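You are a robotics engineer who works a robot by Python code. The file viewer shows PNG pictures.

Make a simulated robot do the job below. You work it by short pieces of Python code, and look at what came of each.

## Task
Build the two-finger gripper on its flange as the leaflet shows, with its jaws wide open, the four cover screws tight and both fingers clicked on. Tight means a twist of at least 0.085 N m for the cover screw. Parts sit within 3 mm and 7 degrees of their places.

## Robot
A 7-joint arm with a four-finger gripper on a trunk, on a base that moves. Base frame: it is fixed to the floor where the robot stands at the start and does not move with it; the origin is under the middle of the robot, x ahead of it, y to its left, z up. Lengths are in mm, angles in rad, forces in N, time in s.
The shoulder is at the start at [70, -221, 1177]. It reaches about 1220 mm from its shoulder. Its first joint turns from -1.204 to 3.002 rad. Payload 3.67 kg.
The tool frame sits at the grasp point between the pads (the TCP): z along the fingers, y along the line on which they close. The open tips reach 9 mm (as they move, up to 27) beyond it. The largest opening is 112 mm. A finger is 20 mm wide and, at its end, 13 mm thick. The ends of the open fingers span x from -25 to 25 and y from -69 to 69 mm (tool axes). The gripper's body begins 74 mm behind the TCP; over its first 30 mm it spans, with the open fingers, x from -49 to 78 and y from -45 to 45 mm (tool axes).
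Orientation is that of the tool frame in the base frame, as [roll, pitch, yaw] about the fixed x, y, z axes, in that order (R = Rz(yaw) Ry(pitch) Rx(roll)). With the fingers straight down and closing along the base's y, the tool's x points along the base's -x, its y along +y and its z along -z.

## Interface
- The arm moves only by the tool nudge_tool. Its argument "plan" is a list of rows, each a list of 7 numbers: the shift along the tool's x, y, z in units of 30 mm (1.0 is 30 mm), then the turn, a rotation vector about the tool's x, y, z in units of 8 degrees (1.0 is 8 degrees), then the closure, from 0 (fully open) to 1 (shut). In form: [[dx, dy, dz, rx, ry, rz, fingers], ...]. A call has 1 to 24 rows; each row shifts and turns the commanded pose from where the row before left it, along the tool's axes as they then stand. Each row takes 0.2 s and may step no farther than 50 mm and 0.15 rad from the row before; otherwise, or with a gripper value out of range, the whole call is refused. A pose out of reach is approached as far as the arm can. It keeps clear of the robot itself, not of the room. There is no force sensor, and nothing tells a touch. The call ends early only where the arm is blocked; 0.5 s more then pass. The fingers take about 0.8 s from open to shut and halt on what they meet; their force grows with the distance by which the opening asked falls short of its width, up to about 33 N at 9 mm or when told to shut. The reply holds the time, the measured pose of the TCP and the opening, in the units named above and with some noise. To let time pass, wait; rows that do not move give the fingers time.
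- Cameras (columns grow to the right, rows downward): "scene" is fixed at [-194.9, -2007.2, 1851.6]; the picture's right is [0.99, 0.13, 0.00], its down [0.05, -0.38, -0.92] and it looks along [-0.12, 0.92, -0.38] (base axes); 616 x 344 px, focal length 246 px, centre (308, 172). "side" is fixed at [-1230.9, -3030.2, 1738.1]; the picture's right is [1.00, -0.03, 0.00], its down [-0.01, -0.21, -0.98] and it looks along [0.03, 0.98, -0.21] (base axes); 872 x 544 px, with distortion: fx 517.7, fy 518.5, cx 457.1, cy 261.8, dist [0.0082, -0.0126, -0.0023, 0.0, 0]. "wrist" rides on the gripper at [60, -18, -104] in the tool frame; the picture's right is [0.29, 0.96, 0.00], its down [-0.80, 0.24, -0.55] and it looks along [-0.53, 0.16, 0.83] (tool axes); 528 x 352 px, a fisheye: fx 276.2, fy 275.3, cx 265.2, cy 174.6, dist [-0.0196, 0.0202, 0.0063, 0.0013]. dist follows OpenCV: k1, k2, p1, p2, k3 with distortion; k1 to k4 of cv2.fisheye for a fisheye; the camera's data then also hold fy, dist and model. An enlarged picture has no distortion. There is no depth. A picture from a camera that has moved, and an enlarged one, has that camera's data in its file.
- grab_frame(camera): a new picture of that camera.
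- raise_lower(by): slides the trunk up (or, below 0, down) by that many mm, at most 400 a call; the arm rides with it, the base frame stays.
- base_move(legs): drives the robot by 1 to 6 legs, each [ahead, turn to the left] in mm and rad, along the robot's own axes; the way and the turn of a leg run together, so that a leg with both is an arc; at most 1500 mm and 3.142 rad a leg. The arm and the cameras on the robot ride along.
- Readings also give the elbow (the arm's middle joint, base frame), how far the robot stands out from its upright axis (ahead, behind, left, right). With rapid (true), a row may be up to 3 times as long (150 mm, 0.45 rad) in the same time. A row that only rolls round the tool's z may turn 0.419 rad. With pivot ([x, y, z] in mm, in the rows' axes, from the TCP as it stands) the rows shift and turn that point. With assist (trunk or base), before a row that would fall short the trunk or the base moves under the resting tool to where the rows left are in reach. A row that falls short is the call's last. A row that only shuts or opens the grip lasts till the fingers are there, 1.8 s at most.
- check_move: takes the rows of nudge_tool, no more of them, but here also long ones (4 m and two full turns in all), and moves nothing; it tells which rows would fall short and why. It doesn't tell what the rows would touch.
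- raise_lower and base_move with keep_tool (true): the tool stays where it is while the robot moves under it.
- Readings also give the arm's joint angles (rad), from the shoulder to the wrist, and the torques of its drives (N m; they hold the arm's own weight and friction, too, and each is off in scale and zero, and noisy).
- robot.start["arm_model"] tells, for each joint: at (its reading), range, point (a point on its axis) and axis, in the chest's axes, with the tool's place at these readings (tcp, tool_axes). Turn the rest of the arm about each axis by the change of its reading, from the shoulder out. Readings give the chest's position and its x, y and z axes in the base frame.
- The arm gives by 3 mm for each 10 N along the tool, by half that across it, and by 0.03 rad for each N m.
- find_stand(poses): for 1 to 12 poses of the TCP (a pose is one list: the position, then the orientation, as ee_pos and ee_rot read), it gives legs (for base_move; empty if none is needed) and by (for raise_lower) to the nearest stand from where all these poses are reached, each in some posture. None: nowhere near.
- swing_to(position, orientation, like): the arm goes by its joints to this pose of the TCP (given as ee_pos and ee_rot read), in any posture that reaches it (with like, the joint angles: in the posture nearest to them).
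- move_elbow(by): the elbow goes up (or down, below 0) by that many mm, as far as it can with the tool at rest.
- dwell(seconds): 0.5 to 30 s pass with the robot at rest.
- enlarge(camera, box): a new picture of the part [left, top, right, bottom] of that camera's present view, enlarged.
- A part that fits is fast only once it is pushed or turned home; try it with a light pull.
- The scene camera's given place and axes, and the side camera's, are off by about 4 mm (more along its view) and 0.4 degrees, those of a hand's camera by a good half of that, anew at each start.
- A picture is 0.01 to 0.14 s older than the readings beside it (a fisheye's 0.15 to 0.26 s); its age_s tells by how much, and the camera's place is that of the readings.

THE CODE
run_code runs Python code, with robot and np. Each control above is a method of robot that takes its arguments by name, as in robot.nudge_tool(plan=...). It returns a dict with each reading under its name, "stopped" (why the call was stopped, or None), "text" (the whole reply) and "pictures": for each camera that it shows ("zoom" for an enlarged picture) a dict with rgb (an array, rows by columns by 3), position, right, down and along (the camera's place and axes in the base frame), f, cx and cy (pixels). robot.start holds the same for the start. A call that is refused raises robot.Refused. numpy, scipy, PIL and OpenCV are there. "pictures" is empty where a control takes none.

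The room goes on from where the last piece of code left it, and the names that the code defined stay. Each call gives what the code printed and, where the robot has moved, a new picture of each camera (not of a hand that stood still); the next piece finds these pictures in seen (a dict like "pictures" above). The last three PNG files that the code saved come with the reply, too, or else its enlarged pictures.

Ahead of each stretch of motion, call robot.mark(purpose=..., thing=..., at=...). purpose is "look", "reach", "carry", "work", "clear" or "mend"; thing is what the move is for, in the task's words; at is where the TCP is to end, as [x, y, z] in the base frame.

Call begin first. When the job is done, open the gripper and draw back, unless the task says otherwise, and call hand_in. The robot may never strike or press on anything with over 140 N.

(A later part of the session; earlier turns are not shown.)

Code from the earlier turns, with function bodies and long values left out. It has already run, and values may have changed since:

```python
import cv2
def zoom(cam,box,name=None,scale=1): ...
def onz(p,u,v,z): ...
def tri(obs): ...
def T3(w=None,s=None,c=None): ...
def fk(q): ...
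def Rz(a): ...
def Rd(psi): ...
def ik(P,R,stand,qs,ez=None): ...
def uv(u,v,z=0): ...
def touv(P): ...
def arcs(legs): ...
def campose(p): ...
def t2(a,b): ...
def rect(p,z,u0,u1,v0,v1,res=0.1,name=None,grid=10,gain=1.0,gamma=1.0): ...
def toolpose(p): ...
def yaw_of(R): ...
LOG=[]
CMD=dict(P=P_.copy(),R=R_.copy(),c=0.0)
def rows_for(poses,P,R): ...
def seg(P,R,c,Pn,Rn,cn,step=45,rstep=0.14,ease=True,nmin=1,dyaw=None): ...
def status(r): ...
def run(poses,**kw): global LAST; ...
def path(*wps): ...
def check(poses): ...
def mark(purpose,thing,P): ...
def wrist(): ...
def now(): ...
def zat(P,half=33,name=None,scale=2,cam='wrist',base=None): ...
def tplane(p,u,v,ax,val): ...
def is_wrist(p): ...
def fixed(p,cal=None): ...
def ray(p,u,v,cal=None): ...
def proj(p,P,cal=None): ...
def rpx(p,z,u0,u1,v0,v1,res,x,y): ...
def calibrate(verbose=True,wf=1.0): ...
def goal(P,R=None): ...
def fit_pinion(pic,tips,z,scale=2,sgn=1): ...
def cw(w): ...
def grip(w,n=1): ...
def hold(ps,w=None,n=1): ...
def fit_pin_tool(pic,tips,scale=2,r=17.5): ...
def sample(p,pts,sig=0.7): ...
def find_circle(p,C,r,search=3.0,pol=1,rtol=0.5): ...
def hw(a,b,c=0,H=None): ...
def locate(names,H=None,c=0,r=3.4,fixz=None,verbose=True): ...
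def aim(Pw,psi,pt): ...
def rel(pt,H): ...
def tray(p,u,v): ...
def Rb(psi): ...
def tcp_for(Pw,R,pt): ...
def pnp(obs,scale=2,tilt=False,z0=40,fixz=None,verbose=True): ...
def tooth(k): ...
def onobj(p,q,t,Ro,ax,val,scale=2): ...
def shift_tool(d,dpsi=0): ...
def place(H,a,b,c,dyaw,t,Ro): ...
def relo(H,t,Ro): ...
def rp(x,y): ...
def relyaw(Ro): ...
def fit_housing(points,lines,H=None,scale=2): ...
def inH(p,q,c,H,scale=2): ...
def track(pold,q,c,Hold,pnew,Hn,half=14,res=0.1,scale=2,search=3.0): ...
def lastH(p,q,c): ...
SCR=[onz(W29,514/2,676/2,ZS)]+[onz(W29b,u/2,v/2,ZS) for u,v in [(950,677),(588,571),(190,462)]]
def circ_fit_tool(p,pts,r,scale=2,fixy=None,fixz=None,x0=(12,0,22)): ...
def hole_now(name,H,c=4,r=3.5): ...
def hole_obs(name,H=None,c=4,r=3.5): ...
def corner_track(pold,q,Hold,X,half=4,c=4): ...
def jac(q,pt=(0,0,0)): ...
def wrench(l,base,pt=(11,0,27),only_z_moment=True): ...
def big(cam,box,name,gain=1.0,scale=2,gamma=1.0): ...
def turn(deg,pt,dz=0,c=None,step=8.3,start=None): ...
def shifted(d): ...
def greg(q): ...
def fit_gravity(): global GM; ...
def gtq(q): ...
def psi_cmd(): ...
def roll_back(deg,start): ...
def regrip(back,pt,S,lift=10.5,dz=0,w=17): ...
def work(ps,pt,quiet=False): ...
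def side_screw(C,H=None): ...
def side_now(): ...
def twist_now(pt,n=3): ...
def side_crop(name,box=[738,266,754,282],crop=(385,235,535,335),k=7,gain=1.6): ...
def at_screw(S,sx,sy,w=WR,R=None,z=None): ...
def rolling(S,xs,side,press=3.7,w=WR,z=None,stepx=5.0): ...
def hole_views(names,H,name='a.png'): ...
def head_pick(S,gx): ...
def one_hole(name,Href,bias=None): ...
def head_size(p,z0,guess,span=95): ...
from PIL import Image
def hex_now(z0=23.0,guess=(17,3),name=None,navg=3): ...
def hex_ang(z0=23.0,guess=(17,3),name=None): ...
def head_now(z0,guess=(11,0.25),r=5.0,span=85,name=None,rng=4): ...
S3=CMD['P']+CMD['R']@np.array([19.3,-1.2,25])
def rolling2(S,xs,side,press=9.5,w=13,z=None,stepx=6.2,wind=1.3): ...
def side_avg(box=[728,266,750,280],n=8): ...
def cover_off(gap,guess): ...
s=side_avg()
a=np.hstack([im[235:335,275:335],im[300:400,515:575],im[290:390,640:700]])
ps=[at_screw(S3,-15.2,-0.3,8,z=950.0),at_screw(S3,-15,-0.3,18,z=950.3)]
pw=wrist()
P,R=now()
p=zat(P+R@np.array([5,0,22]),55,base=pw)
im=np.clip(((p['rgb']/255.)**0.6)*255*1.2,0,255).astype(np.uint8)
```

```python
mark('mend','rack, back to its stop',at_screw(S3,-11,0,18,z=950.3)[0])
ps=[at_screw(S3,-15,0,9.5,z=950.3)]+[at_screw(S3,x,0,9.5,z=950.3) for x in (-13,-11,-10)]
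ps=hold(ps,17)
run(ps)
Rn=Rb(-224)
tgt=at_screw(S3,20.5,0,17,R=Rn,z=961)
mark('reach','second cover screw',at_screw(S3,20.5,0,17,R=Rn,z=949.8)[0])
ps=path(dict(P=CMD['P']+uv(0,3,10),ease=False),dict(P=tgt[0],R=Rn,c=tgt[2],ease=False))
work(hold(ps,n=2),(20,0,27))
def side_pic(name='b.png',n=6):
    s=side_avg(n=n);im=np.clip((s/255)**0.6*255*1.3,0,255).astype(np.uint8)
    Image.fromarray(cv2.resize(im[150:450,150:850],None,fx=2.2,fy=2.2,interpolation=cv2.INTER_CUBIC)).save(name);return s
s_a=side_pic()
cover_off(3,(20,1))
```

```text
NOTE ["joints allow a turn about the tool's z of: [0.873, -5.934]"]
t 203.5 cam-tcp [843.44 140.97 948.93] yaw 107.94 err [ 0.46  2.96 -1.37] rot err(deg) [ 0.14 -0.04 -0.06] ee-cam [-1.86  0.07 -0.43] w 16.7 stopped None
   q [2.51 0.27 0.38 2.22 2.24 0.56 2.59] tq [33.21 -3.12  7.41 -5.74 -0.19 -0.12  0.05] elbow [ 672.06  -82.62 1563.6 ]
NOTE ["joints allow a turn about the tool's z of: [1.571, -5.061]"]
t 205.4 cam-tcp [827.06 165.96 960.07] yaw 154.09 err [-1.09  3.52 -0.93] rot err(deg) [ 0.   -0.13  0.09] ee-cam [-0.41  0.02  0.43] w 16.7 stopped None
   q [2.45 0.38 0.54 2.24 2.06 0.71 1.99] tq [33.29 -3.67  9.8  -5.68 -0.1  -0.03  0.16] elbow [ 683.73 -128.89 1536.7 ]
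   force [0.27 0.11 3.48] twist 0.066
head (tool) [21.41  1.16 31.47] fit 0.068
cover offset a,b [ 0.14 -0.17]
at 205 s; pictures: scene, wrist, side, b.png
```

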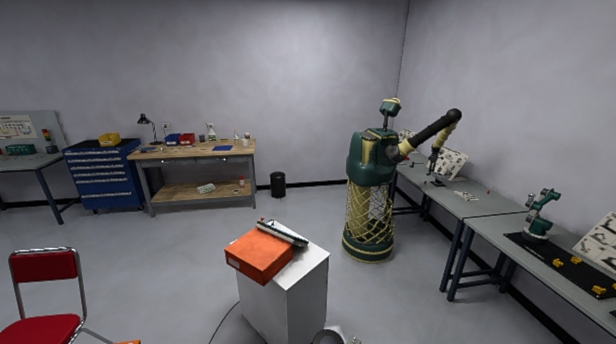

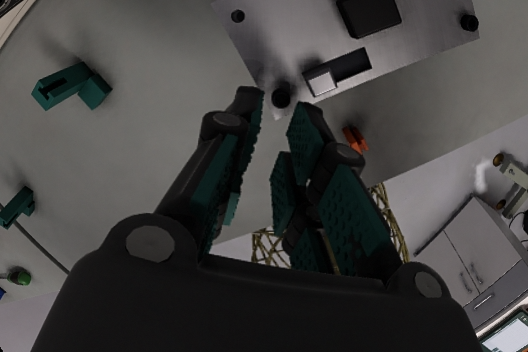

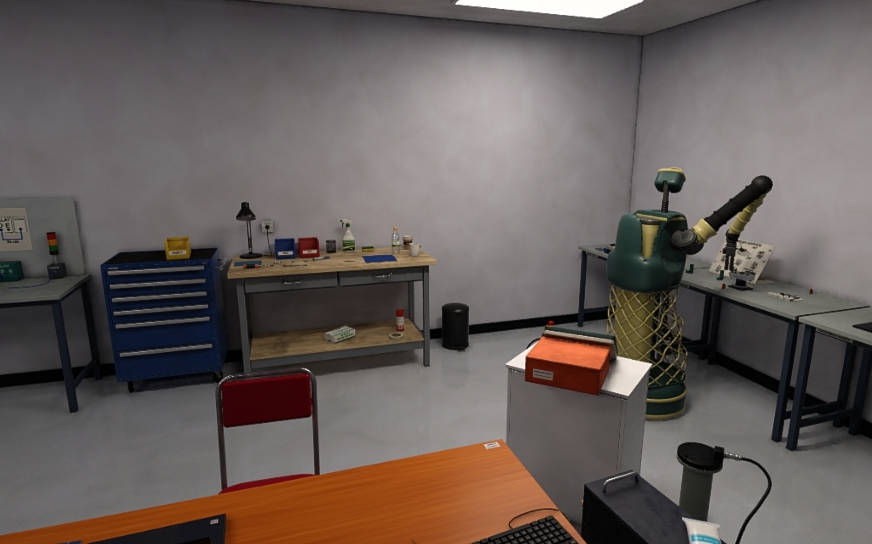

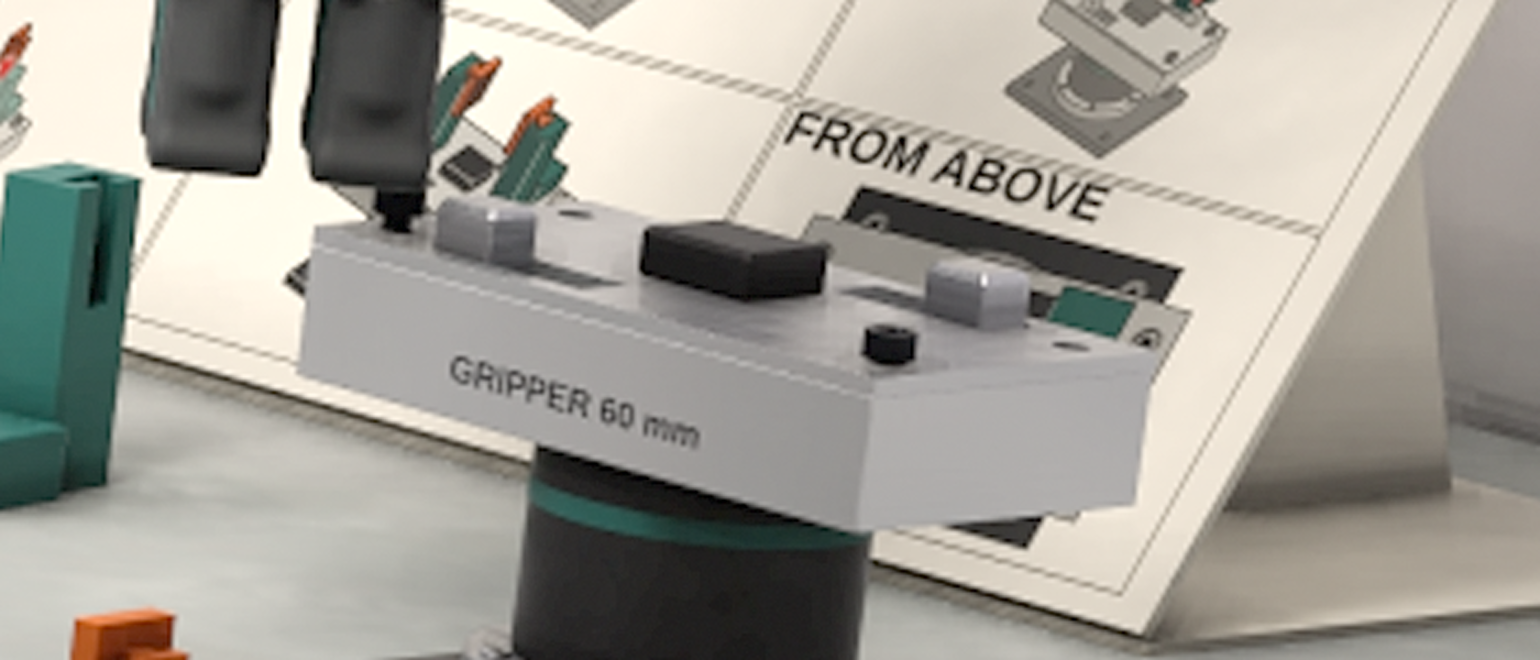

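```python
ps=roll_back(180,(CMD['P'],CMD['R'],CMD['c']))
work(hold(ps,n=2),(-20,0,27))
d=cover_off(3,(-20,0))
P,R=now();q,e=head_now(P[2]-928.4,(-20,0))
p=zat(P+R@np.array([-15,0,30]),45)
im=np.clip(((p['rgb']/255.)**0.6)*255*1.2,0,255).astype(np.uint8)
Image.fromarray(im).resize((800,800),Image.BICUBIC).save('h.png')
```

```text
NOTE ["joints allow a turn about the tool's z of: [4.712, -1.92]"]
t 207.6 cam-tcp [826.68 166.55 961.14] yaw -25.78 err [-1.47  4.11  0.14] rot err(deg) [-0.1  -0.2   0.22] ee-cam [ 0.22 -1.08 -0.74] w 16.7 stopped None
   q [ 2.18  0.66  0.89  2.24  1.8   1.07 -0.98] tq [35.63 -6.82 14.04 -3.44 -0.07 -0.1   0.12] elbow [ 713.52 -248.87 1405.7 ]
   force [ 0.18  0.31 -0.57] twist 0.033
doubtful hole fl 3.287255507075525 0.13837447985426565
head (tool) [-22.71  -0.65  32.55] fit 0.071
cover offset a,b [-5.29 -2.02]
head (tool) [-22.84  -0.62  32.75] fit 0.071
at 208 s; pictures: scene, wrist, side, h.png
```

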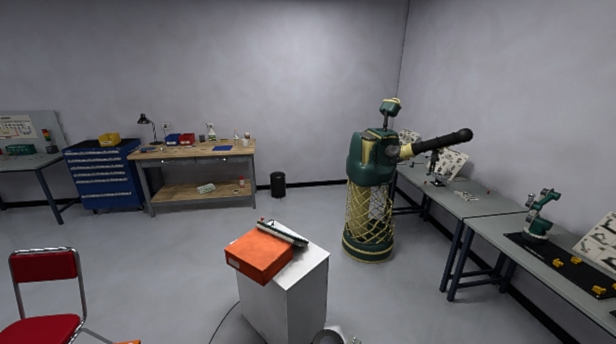

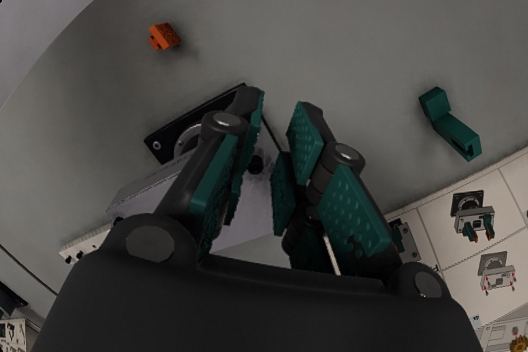

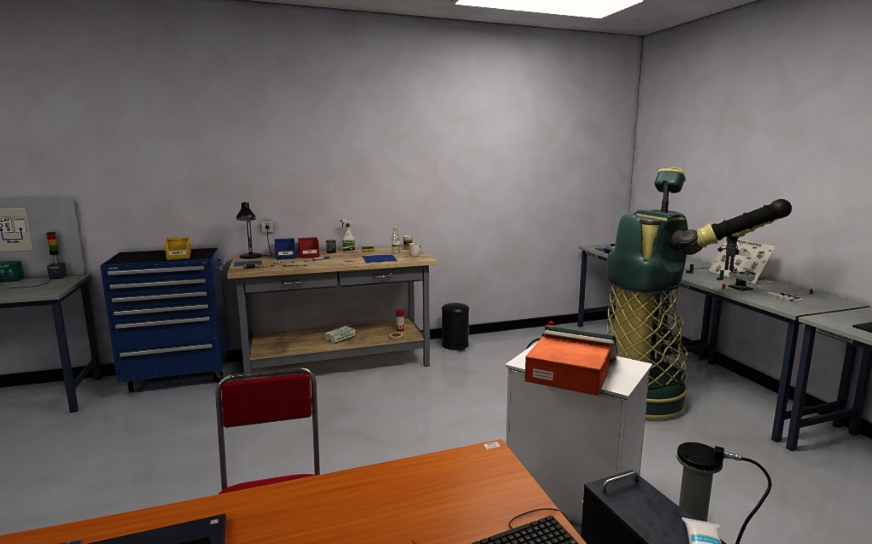

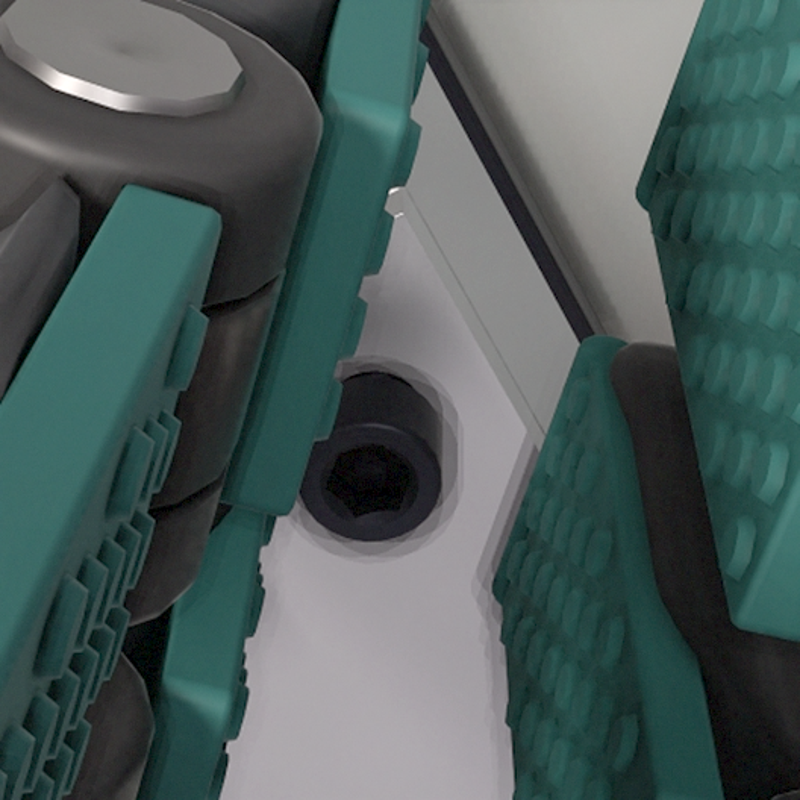

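```python
S3=CMD['P']+CMD['R']@np.array([-21.8,-0.7,25]);print(S3)
def arc(S,sx,psi0,psi1,w,z,step=15.5,sy=0.0):
    n=int(np.ceil(abs(psi1-psi0)/step+0.8));wt=np.ones(n);wt[0]=wt[-1]=0.6;s=np.cumsum(wt)/wt.sum()
    return [at_screw(S,sx,sy,w,R=Rb(psi0+(psi1-psi0)*t),z=z) for t in s]
def stroke(S,sx,psi0,psi1,z,step=15.5):
    """pinch at psi0 and turn to psi1; ends still pinched"""
    return [at_screw(S,sx,0,0,R=Rb(psi0),z=z)]+hold(arc(S,sx,psi0,psi1,0,z,step))
def swing(S,sx,psi1,psi0,z,w=16,step=19):
    return [at_screw(S,sx,0,w,R=Rb(psi1),z=z)]+hold(arc(S,sx,psi1,psi0,w,z,step))
ps=[at_screw(S3,-20.5,0,16.5,R=Rb(-45),z=z) for z in (957,952,949.4,949.4)]
run(ps)
mark('work','second cover screw',at_screw(S3,-20.5,0,0,R=Rb(-135),z=949.4)[0])
ps=stroke(S3,-20.5,-45,-135,949.4);print(len(ps))
def workr(ps,pt):
    r=run(ps,rapid=True);LOG[-1]['free']=False
    F,M,res=wrench(LOG[-1],gtq(LOG[-1]['q']),pt);print('   force',F,'twist %.3f'%M);return F,M
PR=(-20.5,0.27,25)
workr(ps,PR);twist_now(PR,2)
s=side_pic()
```

```text
[756.71 400.22 936.  ]
NOTE ["joints allow a turn about the tool's z of: [4.712, -2.094]"]
t 208.7 cam-tcp [826.29 166.79 948.89] yaw -26.97 err [-2.37  5.69 -0.51] rot err(deg) [-0.12 -0.24  0.03] ee-cam [ 0.59 -2.05  1.51] w 16.7 stopped None
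   q [ 2.17  0.65  0.87  2.24  1.78  1.06 -0.96] tq [35.26 -6.9  14.25 -3.09 -0.06 -0.03  0.1 ] elbow [ 717.38 -244.76 1398.8 ]
9
NOTE ["joints allow a turn about the tool's z of: [3.142, -3.491]"]
t 210.9 cam-tcp [855.94 165.12 949.21] yaw -116.85 err [-1.71  3.63 -0.19] rot err(deg) [-0.12  0.    0.15] ee-cam [ 1.36 -0.27 -0.61] w 9.7 stopped None
   q [2.26 0.56 0.74 2.17 1.88 0.94 0.51] tq [35.17 -5.98 12.11 -4.5  -0.19  0.   -0.04] elbow [ 716.41 -205.33 1445.  ]
   force [ 0.46 -0.23 -2.48] twist -0.113
force [ 1.14 -1.85 -3.63] twist [0.02 0.03]
at 212 s; pictures: scene, wrist, side, b.png
```

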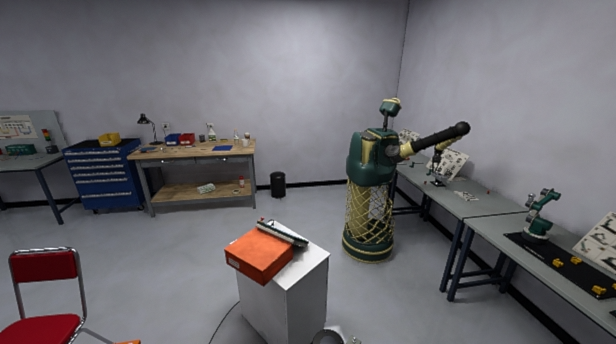

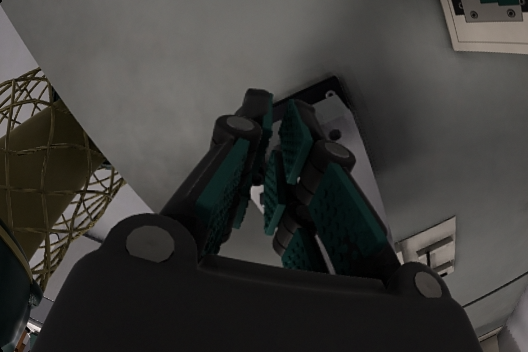

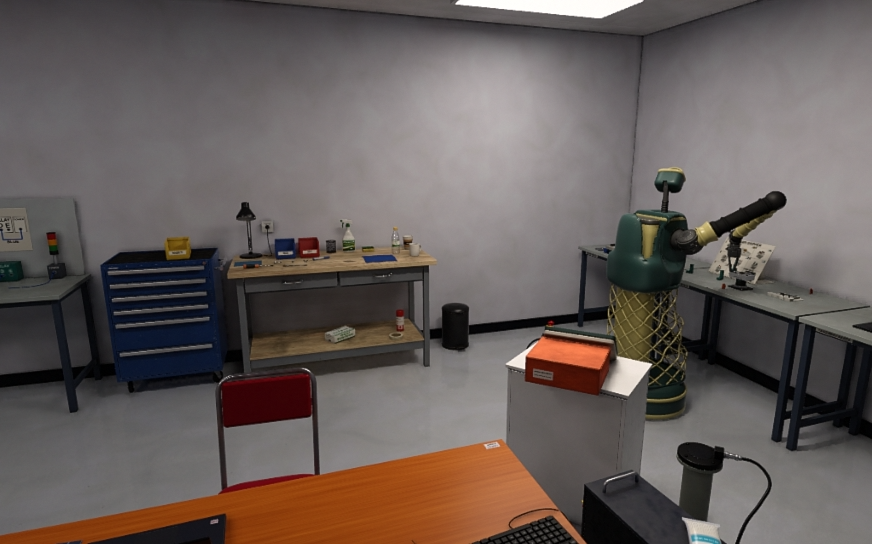

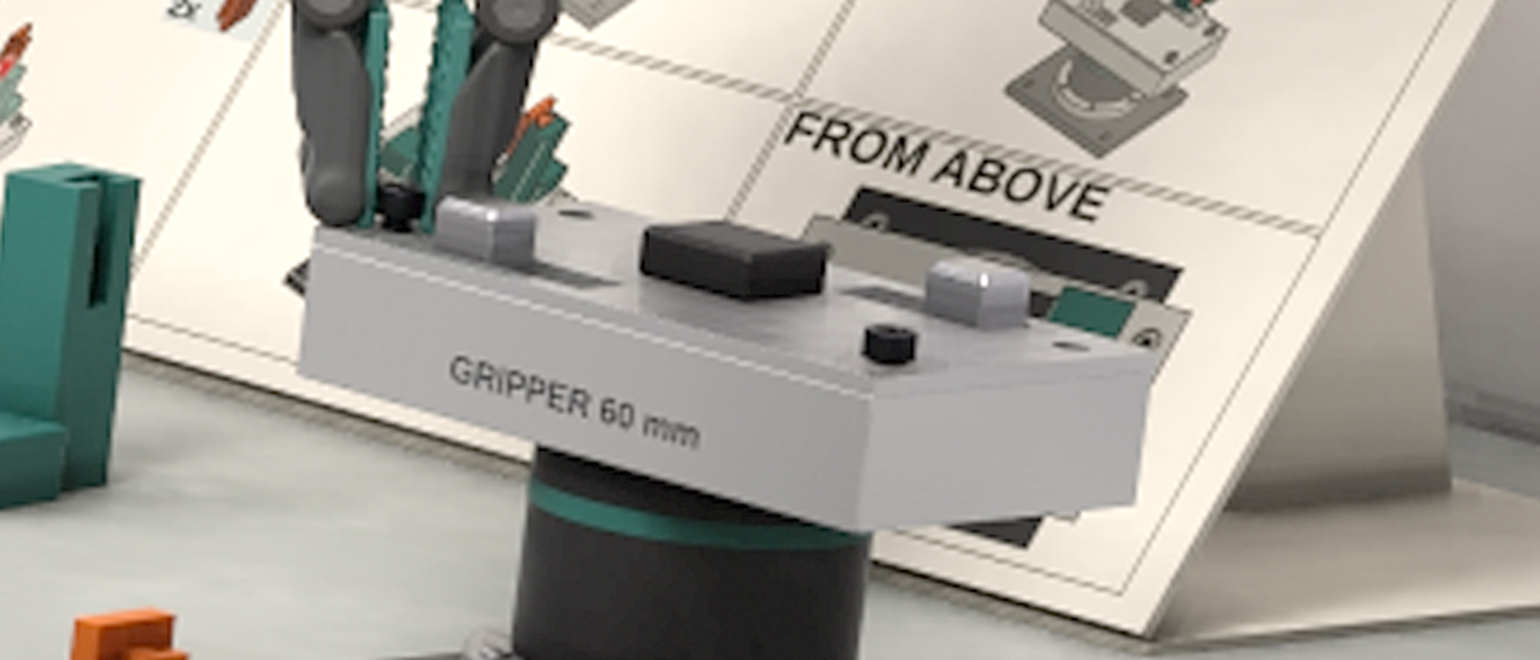

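```python
def crop_nl(s): return cv2.resize(np.clip((s[215:270,300:365]/255)**0.6*255*1.3,0,255).astype(np.uint8),None,fx=10,fy=10,interpolation=cv2.INTER_CUBIC)
s_1=s
def cycle(S,sx,psi0,psi1,z,n):
    for i in range(n): run(swing(S,sx,psi1,psi0,z)+stroke(S,sx,psi0,psi1,z),rapid=True);LOG[-1]['free']=False
import io,contextlib
with contextlib.redirect_stdout(io.StringIO()) as f: cycle(S3,-20.5,-45,-135,949.9,4)
print('\n'.join(l for l in f.getvalue().split('\n') if l.startswith('t ') or ('NOTE' in l and 'joints allow' not in l)))
twist_now(PR,2)
s_2=side_avg()
Image.fromarray(np.hstack([crop_nl(s_1),crop_nl(s_2)])).save('b.png')
```

```text
t 215.9 cam-tcp [856.63 165.11 948.91] yaw -116.80 err [-1.02  3.63 -0.99] rot err(deg) [ 0.29 -0.02  0.2 ] ee-cam [ 0.7  -0.48 -0.11] w 9.7 stopped None
t 219.9 cam-tcp [857.05 163.8  949.47] yaw -116.82 err [-0.6   2.31 -0.43] rot err(deg) [0.34 0.18 0.18] ee-cam [-0.4   0.   -0.17] w 9.7 stopped None
t 223.9 cam-tcp [858.03 164.32 949.64] yaw -116.38 err [ 0.38  2.84 -0.26] rot err(deg) [ 0.13 -0.27  0.62] ee-cam [-1.68  0.84  0.36] w 9.7 stopped None
t 227.9 cam-tcp [856.34 164.32 948.82] yaw -116.60 err [-1.31  2.84 -1.08] rot err(deg) [ 0.16 -0.24  0.4 ] ee-cam [-0.11  0.45  0.88] w 9.7 stopped None
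force [-4.42 -3.06  0.31] twist [-0.07 -0.04]
at 229 s; pictures: scene, wrist, side, b.png
```

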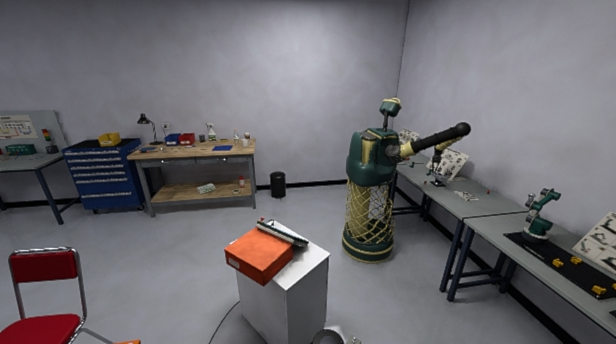

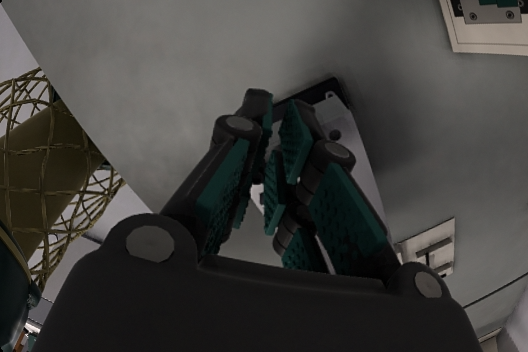

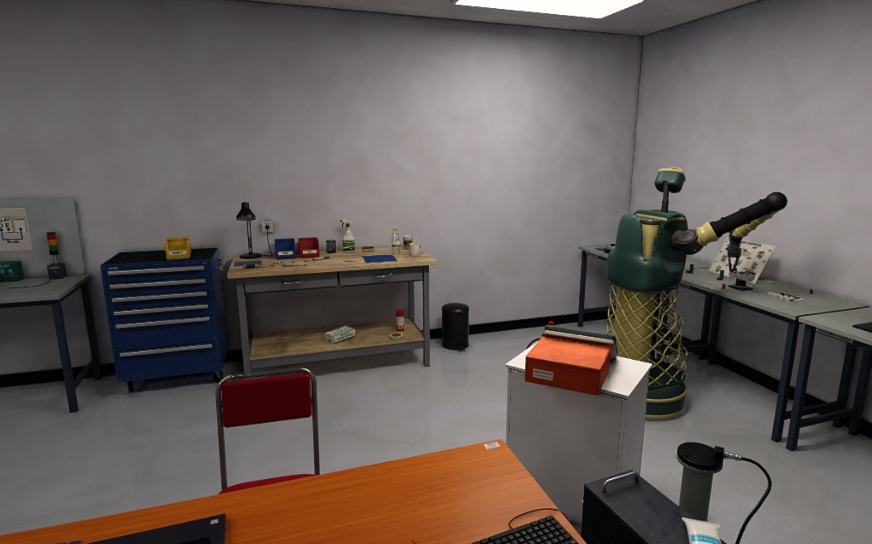

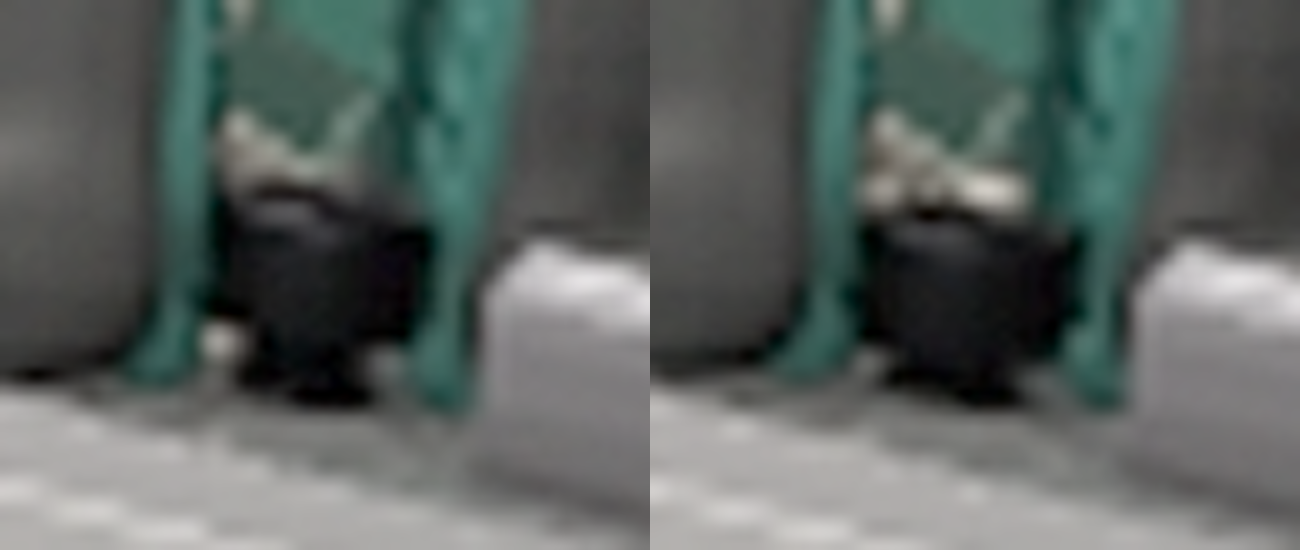

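```python
S3=S3+uv(0.9,0.8,0)
def quiet(fn,*a,**k):
    with contextlib.redirect_stdout(io.StringIO()) as f: out=fn(*a,**k)
    print('\n'.join(l for l in f.getvalue().split('\n') if l.startswith('t ') or l.startswith('   force') or ('NOTE' in l and 'joints allow' not in l)));return out
quiet(cycle,S3,-20.5,-45,-135,949.9,4)
twist_now(PR,3)
s_3=side_avg()
Image.fromarray(np.hstack([crop_nl(s_2),crop_nl(s_3)])).save('b.png')
```

```text
t 232.7 cam-tcp [857.05 164.65 949.69] yaw -117.07 err [-1.5   2.36 -0.21] rot err(deg) [ 0.3  -0.04 -0.07] ee-cam [-2.5  -0.17 -0.39] w 9.7 stopped None
t 237.2 cam-tcp [857.73 165.16 949.2 ] yaw -116.98 err [-0.82  2.88 -0.7 ] rot err(deg) [ 0.21 -0.18  0.02] ee-cam [-1.88 -0.58  1.1 ] w 9.7 stopped None
t 241.3 cam-tcp [856.42 163.95 950.05] yaw -116.86 err [-2.13  1.66  0.15] rot err(deg) [ 0.09 -0.31  0.14] ee-cam [-1.11  0.29 -0.05] w 9.5 stopped None
t 245.3 cam-tcp [857.55 165.91 949.66] yaw -116.79 err [-1.    3.63 -0.24] rot err(deg) [0.15 0.02 0.21] ee-cam [-1.7  -1.32  1.04] w 9.5 stopped None
force [-4.22  1.2  -0.41] twist [-0.05  0.   -0.04]
at 247 s; pictures: scene, wrist, side, b.png
```

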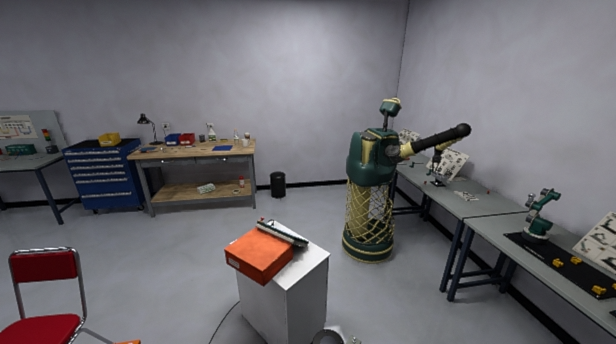

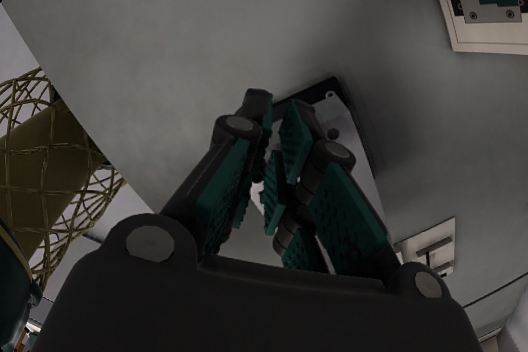

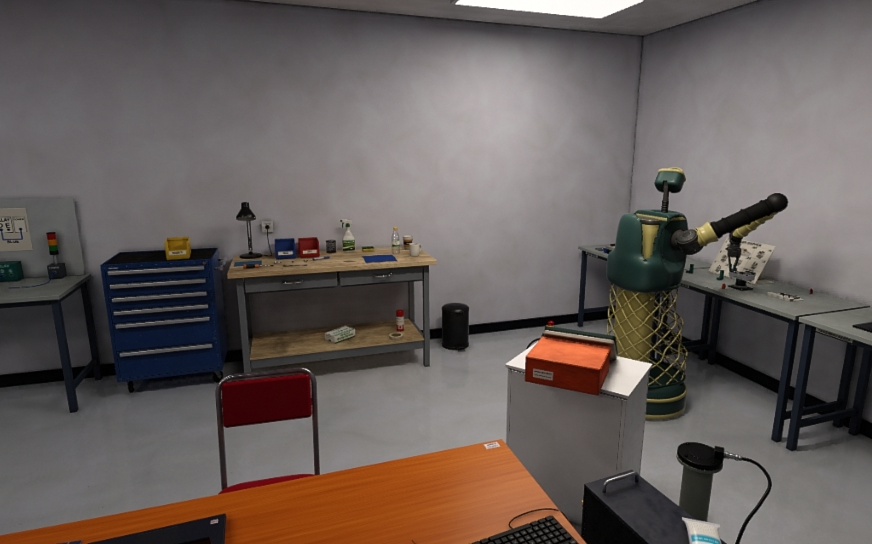

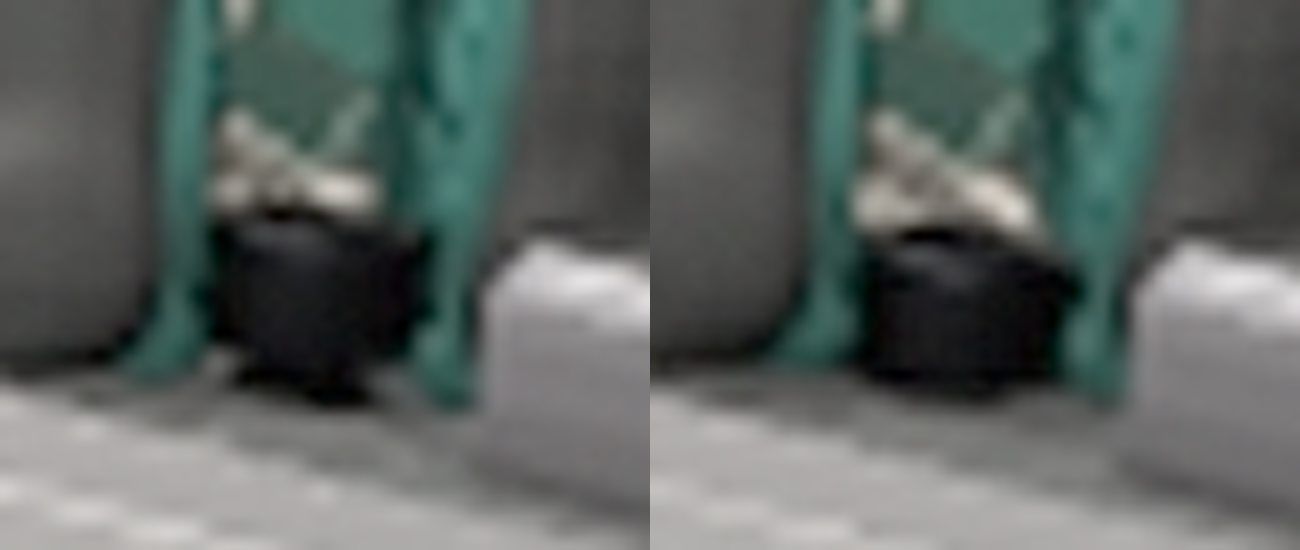

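```python
S3=S3+uv(0.4,-0.4,0)
def checked(S,sx,psi0,psi1,z,ztop,i,n=2,step=15.5):
    quiet(run,hold(swing(S,sx,psi1,psi0,z,w=17)),rapid=True)
    P,R=now();a=hex_ang(z0=P[2]-ztop,guess=(sx,0.3),name='h%d.png'%i)
    quiet(workr,stroke(S,sx,psi0,psi1,z,step),(sx,0.27,25));twist_now((sx,0.27,25),n);return a
for i in range(3): checked(S3,-20.5,-45,-135,949.7,926.0,i)
s_4=side_avg()
Image.fromarray(np.vstack([np.hstack([np.array(Image.open('h%d.png'%i).convert('RGB').resize((433,433))) for i in range(3)]),np.hstack([crop_nl(s_3),crop_nl(s_4)])[:,:1299]])).save('b.png')
import os
for i in range(3): os.remove('h%d.png'%i)
```

```text
t 248.9 cam-tcp [826.12 164.83 950.62] yaw -26.91 err [-3.84  3.33  0.92] rot err(deg) [ 0.24 -0.25  0.09] ee-cam [-1.05 -0.13 -1.52] w 16.6 stopped None
head (tool) [-23.3    1.38  24.63] fit 0.045
hex tool 39.6  world(cw) 6.5  strength 0.104
t 251.4 cam-tcp [856.46 164.44 949.45] yaw -116.90 err [-2.49  2.56 -0.25] rot err(deg) [ 0.17 -0.36  0.1 ] ee-cam [-0.29 -0.8   0.85] w 9.4 stopped None
   force [-5.19 -3.04  2.45] twist 0.009
force [-5.   -2.99  2.17] twist [ 0.01 -0.07]
t 254.7 cam-tcp [824.47 163.47 949.81] yaw -26.95 err [-5.49  1.97  0.11] rot err(deg) [-0.08 -0.07  0.05] ee-cam [-0.55 -0.39  0.59] w 16.9 stopped None
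head (tool) [-23.16   2.77  23.81] fit 0.057
hex tool 13.3  world(cw) 40.2  strength 0.090
t 257.0 cam-tcp [857.02 165.14 948.55] yaw -116.73 err [-1.93  3.26 -1.15] rot err(deg) [ 0.15 -0.2   0.27] ee-cam [-0.89 -0.02  1.85] w 9.7 stopped None
   force [-4.41  0.31 -1.23] twist -0.044
force [-4.55  0.27 -0.48] twist [-0.03 -0.06]
t 260.1 cam-tcp [825.46 163.4  949.73] yaw -26.68 err [-4.5   1.9   0.03] rot err(deg) [-0.1  -0.18  0.32] ee-cam [0.67 0.01 0.27] w 16.9 stopped None
head (tool) [-21.91   1.74  23.73] fit 0.055
hex tool 41.5  world(cw) 8.2  strength 0.085
t 262.3 cam-tcp [856.98 165.05 948.73] yaw -116.59 err [-1.98  3.17 -0.97] rot err(deg) [ 0.04 -0.06  0.41] ee-cam [-0.18  0.17 -0.23] w 9.7 stopped None
   force [-5.41  1.25  1.39] twist -0.056
force [-7.31  1.28  1.72] twist [-0.04  0.01]
at 263 s; pictures: scene, wrist, side, b.png
```

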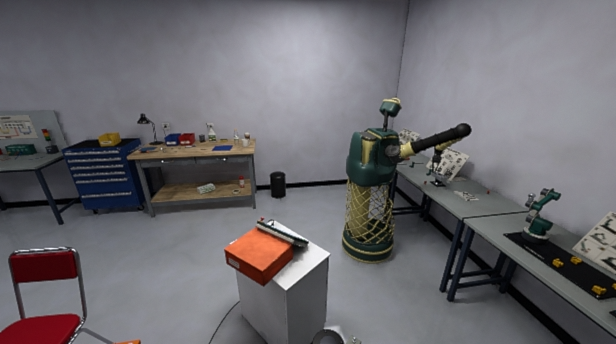

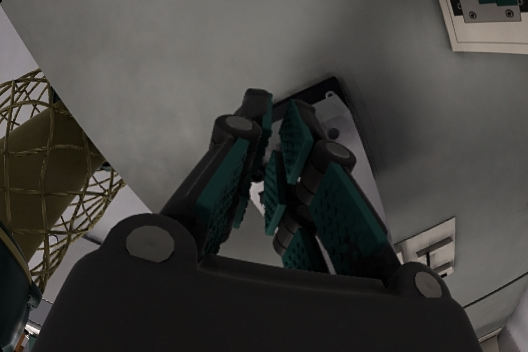

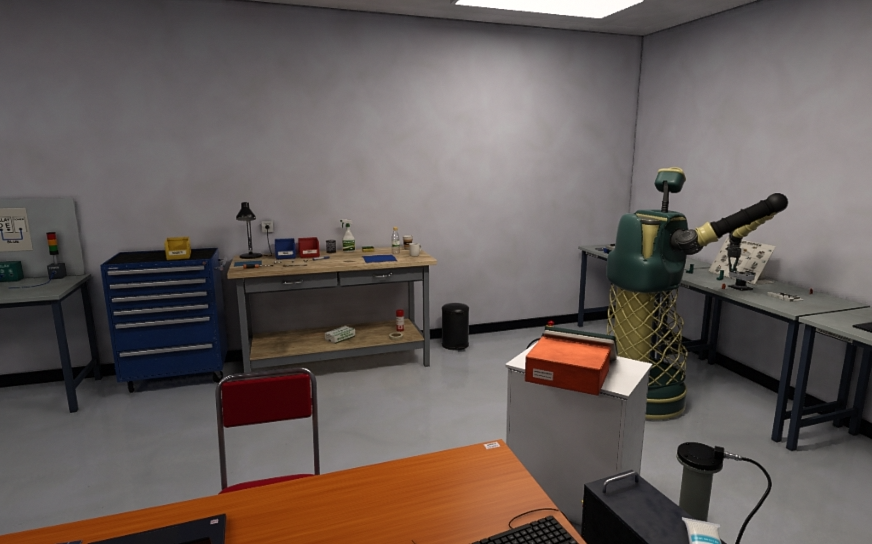

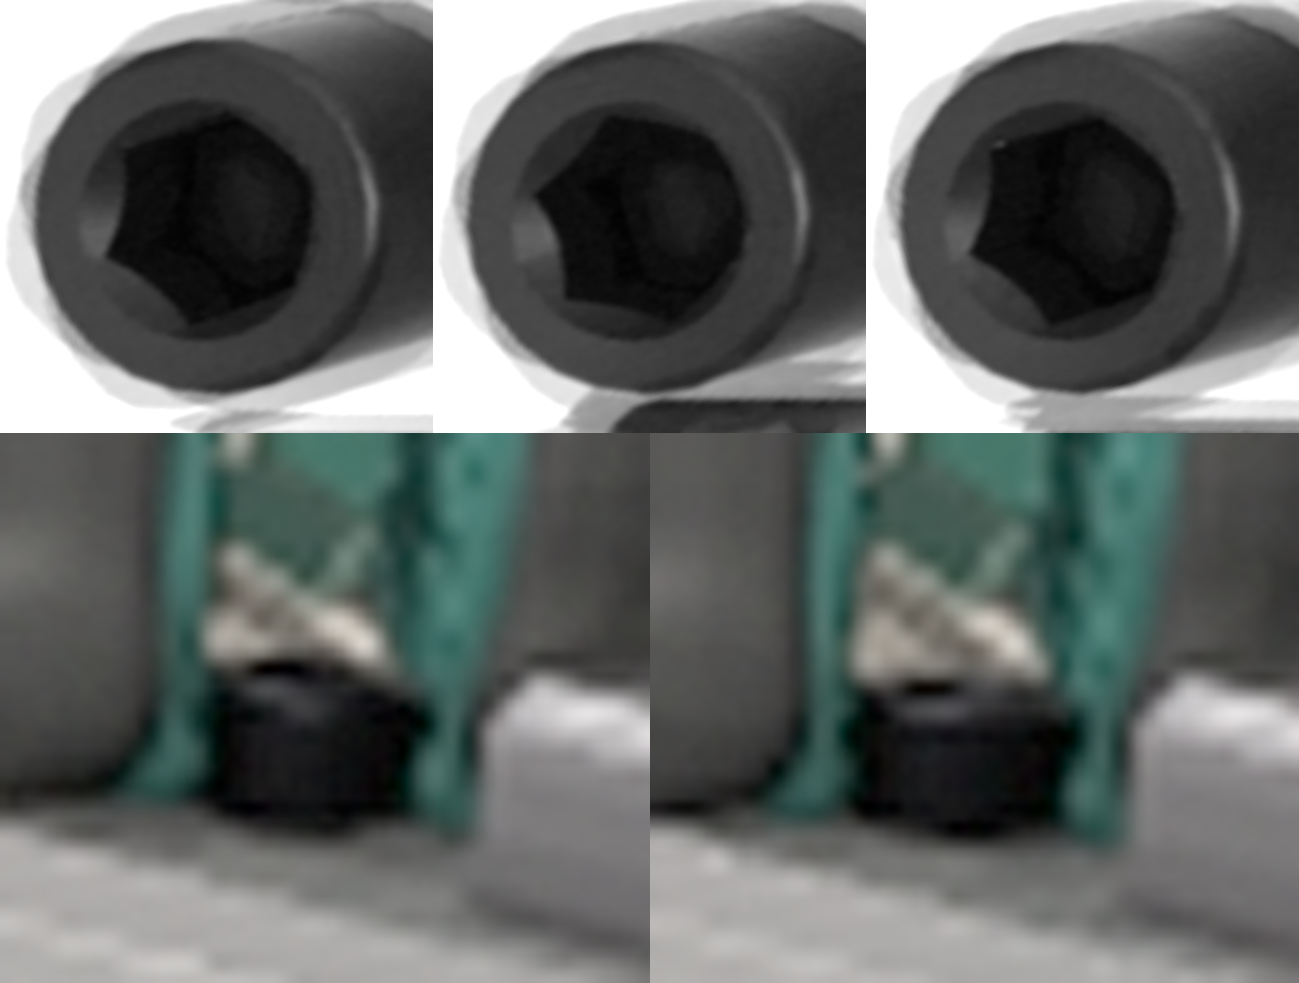

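```python
S3=S3+uv(2.4,0,0)
a=checked(S3,-20.5,-45,-135,949.7,925.6,0,n=4,step=12)
s_5=side_avg()
Image.fromarray(np.hstack([crop_nl(s_4),crop_nl(s_5)])).save('b.png')
```

```text
t 265.4 cam-tcp [825.54 162.64 949.44] yaw -26.88 err [-6.82  1.14 -0.26] rot err(deg) [ 0.12 -0.11  0.12] ee-cam [0.69 0.42 0.36] w 16.5 stopped None
head (tool) [-20.2    1.01  23.84] fit 0.057
hex tool 14.3  world(cw) 41.1  strength 0.082
t 268.1 cam-tcp [855.63 164.37 950.61] yaw -117.47 err [-5.72  2.49  0.91] rot err(deg) [-0.15  0.12 -0.47] ee-cam [-0.99 -0.24 -0.71] w 8.7 stopped None
   force [ 1.57  1.59 -0.77] twist -0.123
force [ 2.65  2.66 -1.87] twist [-0.    0.01  0.01  0.01]
at 270 s; pictures: scene, wrist, side, h0.png, b.png
```

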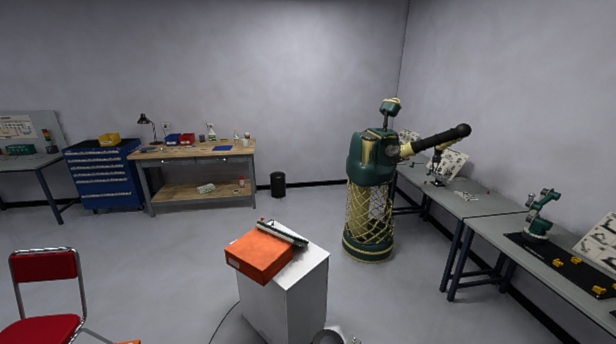

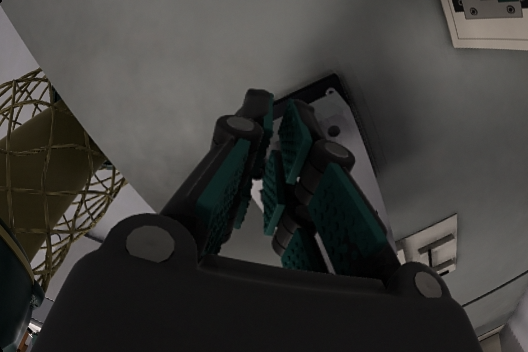

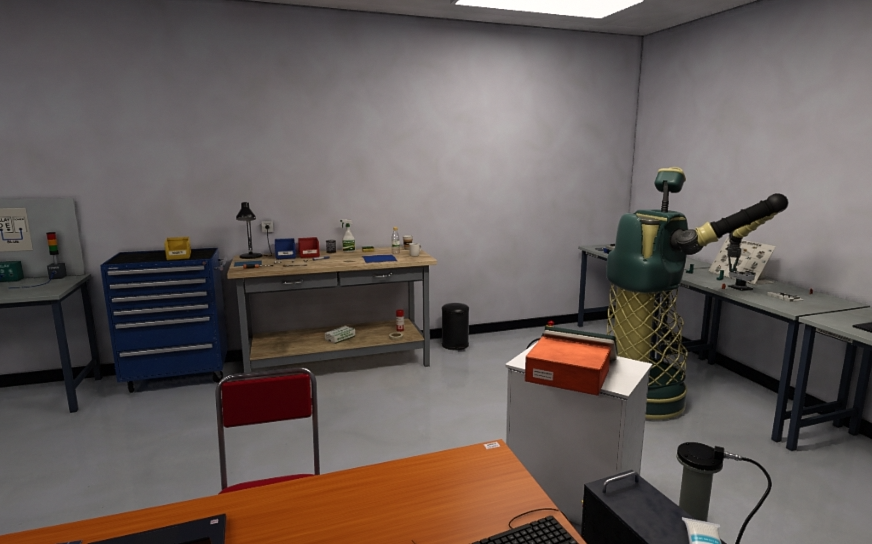

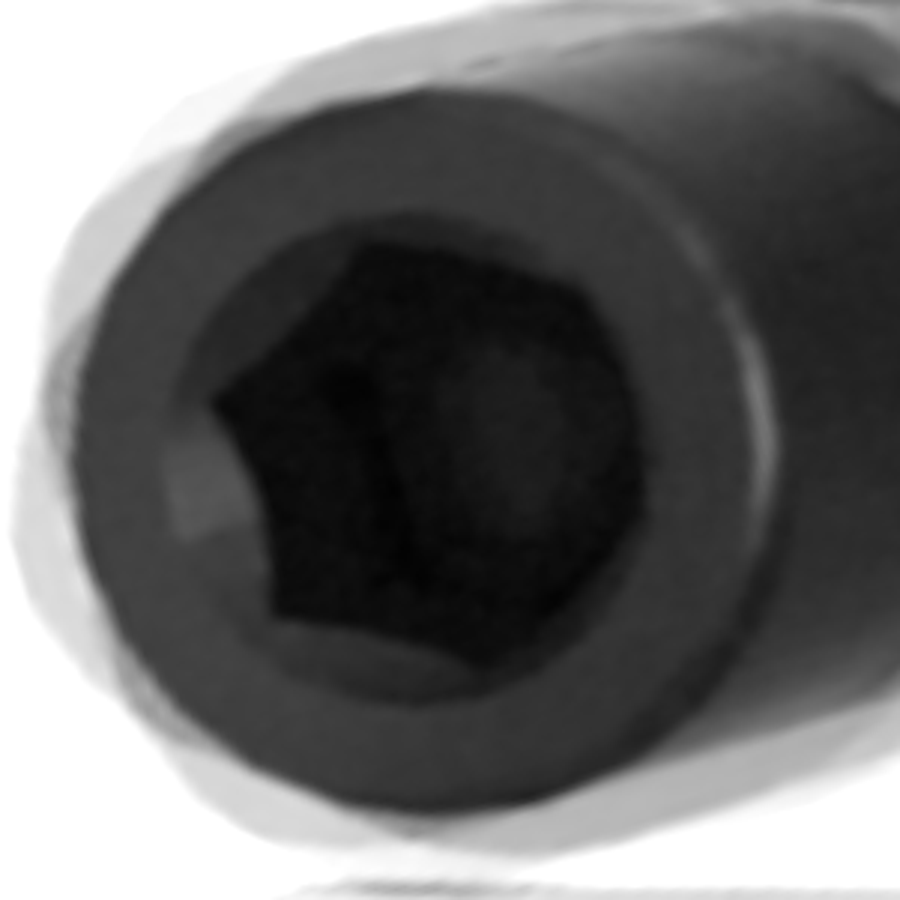

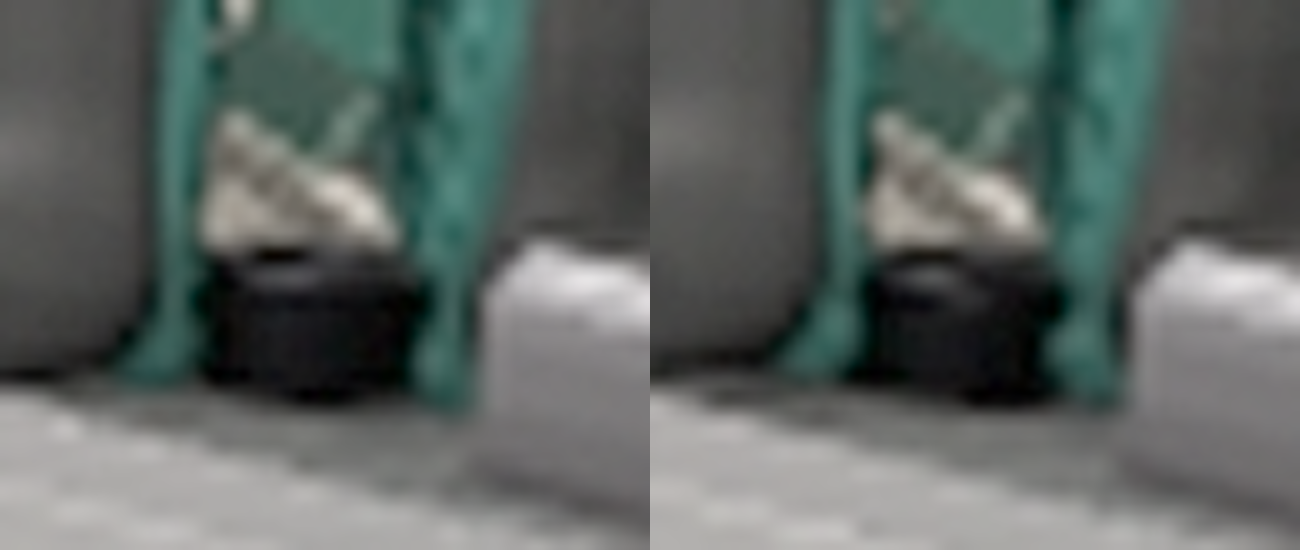

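```python
quiet(workr,hold(swing(S3,-20.5,-135,-45,949.7,w=17)),PR);twist_now(PR,3)
P,R=now();a=hex_ang(z0=P[2]-925.6,guess=(-20.5,0.3),name='h0.png')
```

```text
t 272.5 cam-tcp [826.19 164.84 949.63] yaw -26.88 err [-6.17  3.34 -0.07] rot err(deg) [-0.05  0.1   0.12] ee-cam [ 0.94  0.03 -0.63] w 16.8 stopped None
   force [ 0.22  0.18 -1.22] twist 0.011
force [ 0.29  0.03 -0.94] twist [0.04 0.04 0.02]
head (tool) [-21.73   0.19  24.02] fit 0.066
hex tool 29.9  world(cw) 56.9  strength 0.087
at 274 s; pictures: scene, wrist, side, h0.png
```

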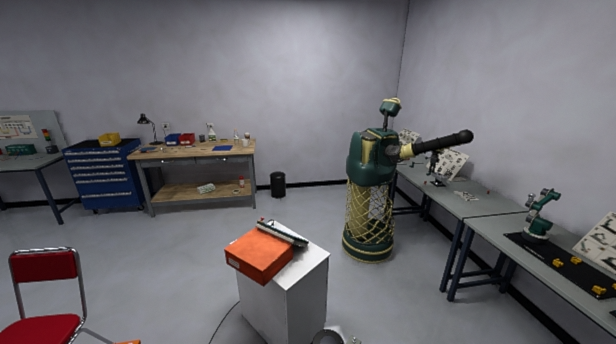

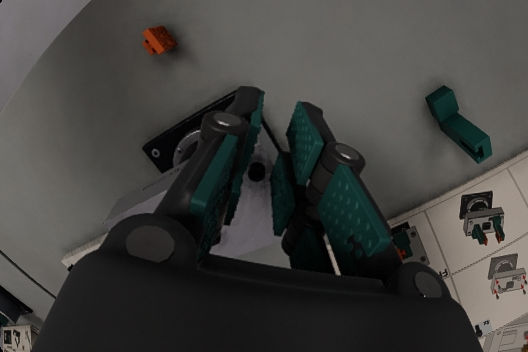

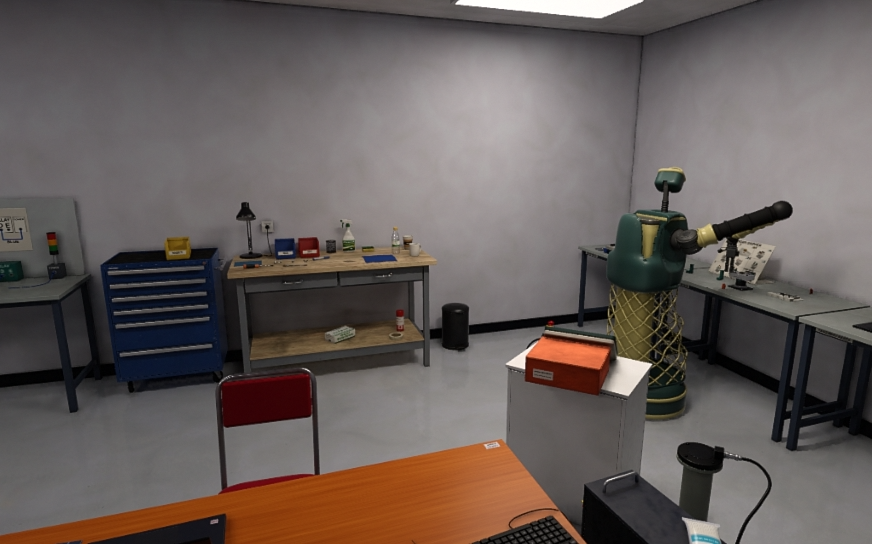

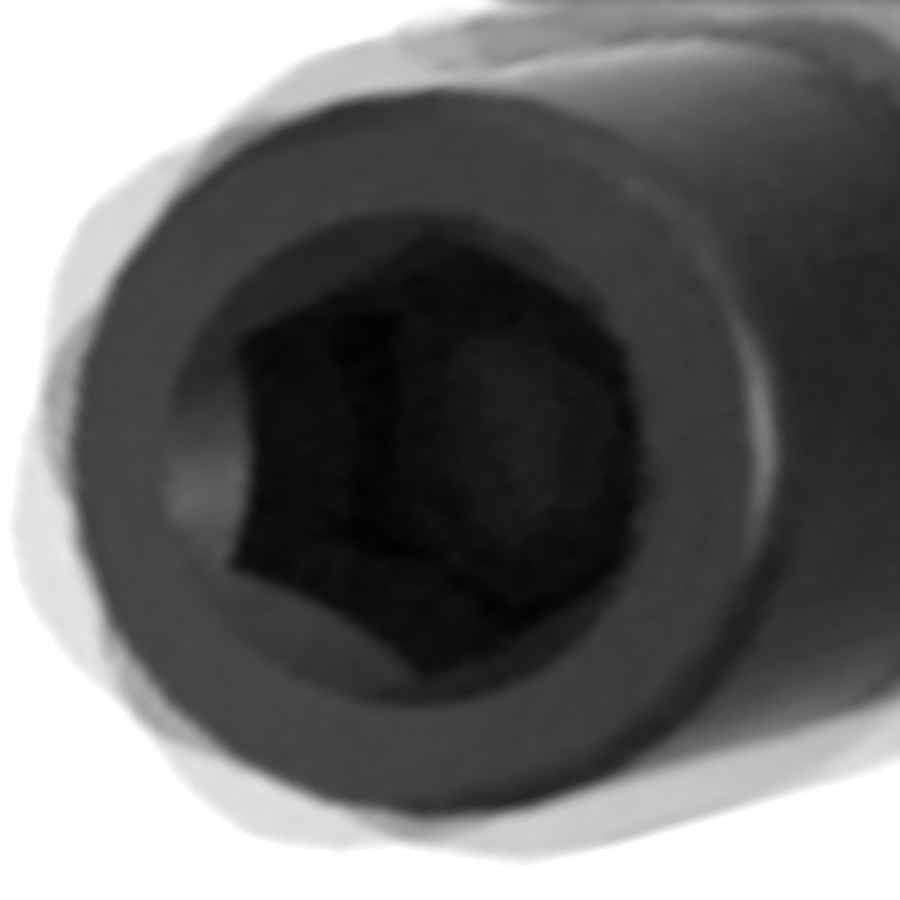

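```python
sp=robot.grab_frame(camera='side')['pictures']['side']
print(proj(sp,SCR[2]),proj(sp,SCR[3]))
def side_zoom(box,name,k=1.5,n=5,cam='side',gain=1.3):
    zs=[zoom(cam,box) for _ in range(n)];s=np.mean([z['rgb'].astype(float) for z in zs],0)
    Image.fromarray(cv2.resize(np.clip((s/255)**0.6*255*gain,0,255).astype(np.uint8),None,fx=k,fy=k,interpolation=cv2.INTER_CUBIC)).save(name);return zs[0]
zk=side_zoom([765,282,815,312],'k.png',1.6)
side_zoom([728,244,768,269],'l.png',1.6)
sc=robot.grab_frame(camera='scene')['pictures']['scene'];u,v=proj(sc,SCR[2]);print(u,v)
zk2=side_zoom([int(u)-18,int(v)-16,int(u)+24,int(v)+8],'k2.png',2,cam='scene')
```

```text
[782.44 291.8 ] [788.36 293.44]
465.3022702871027 194.34321175635068
at 274 s; pictures: k.png, l.png, k2.png
```

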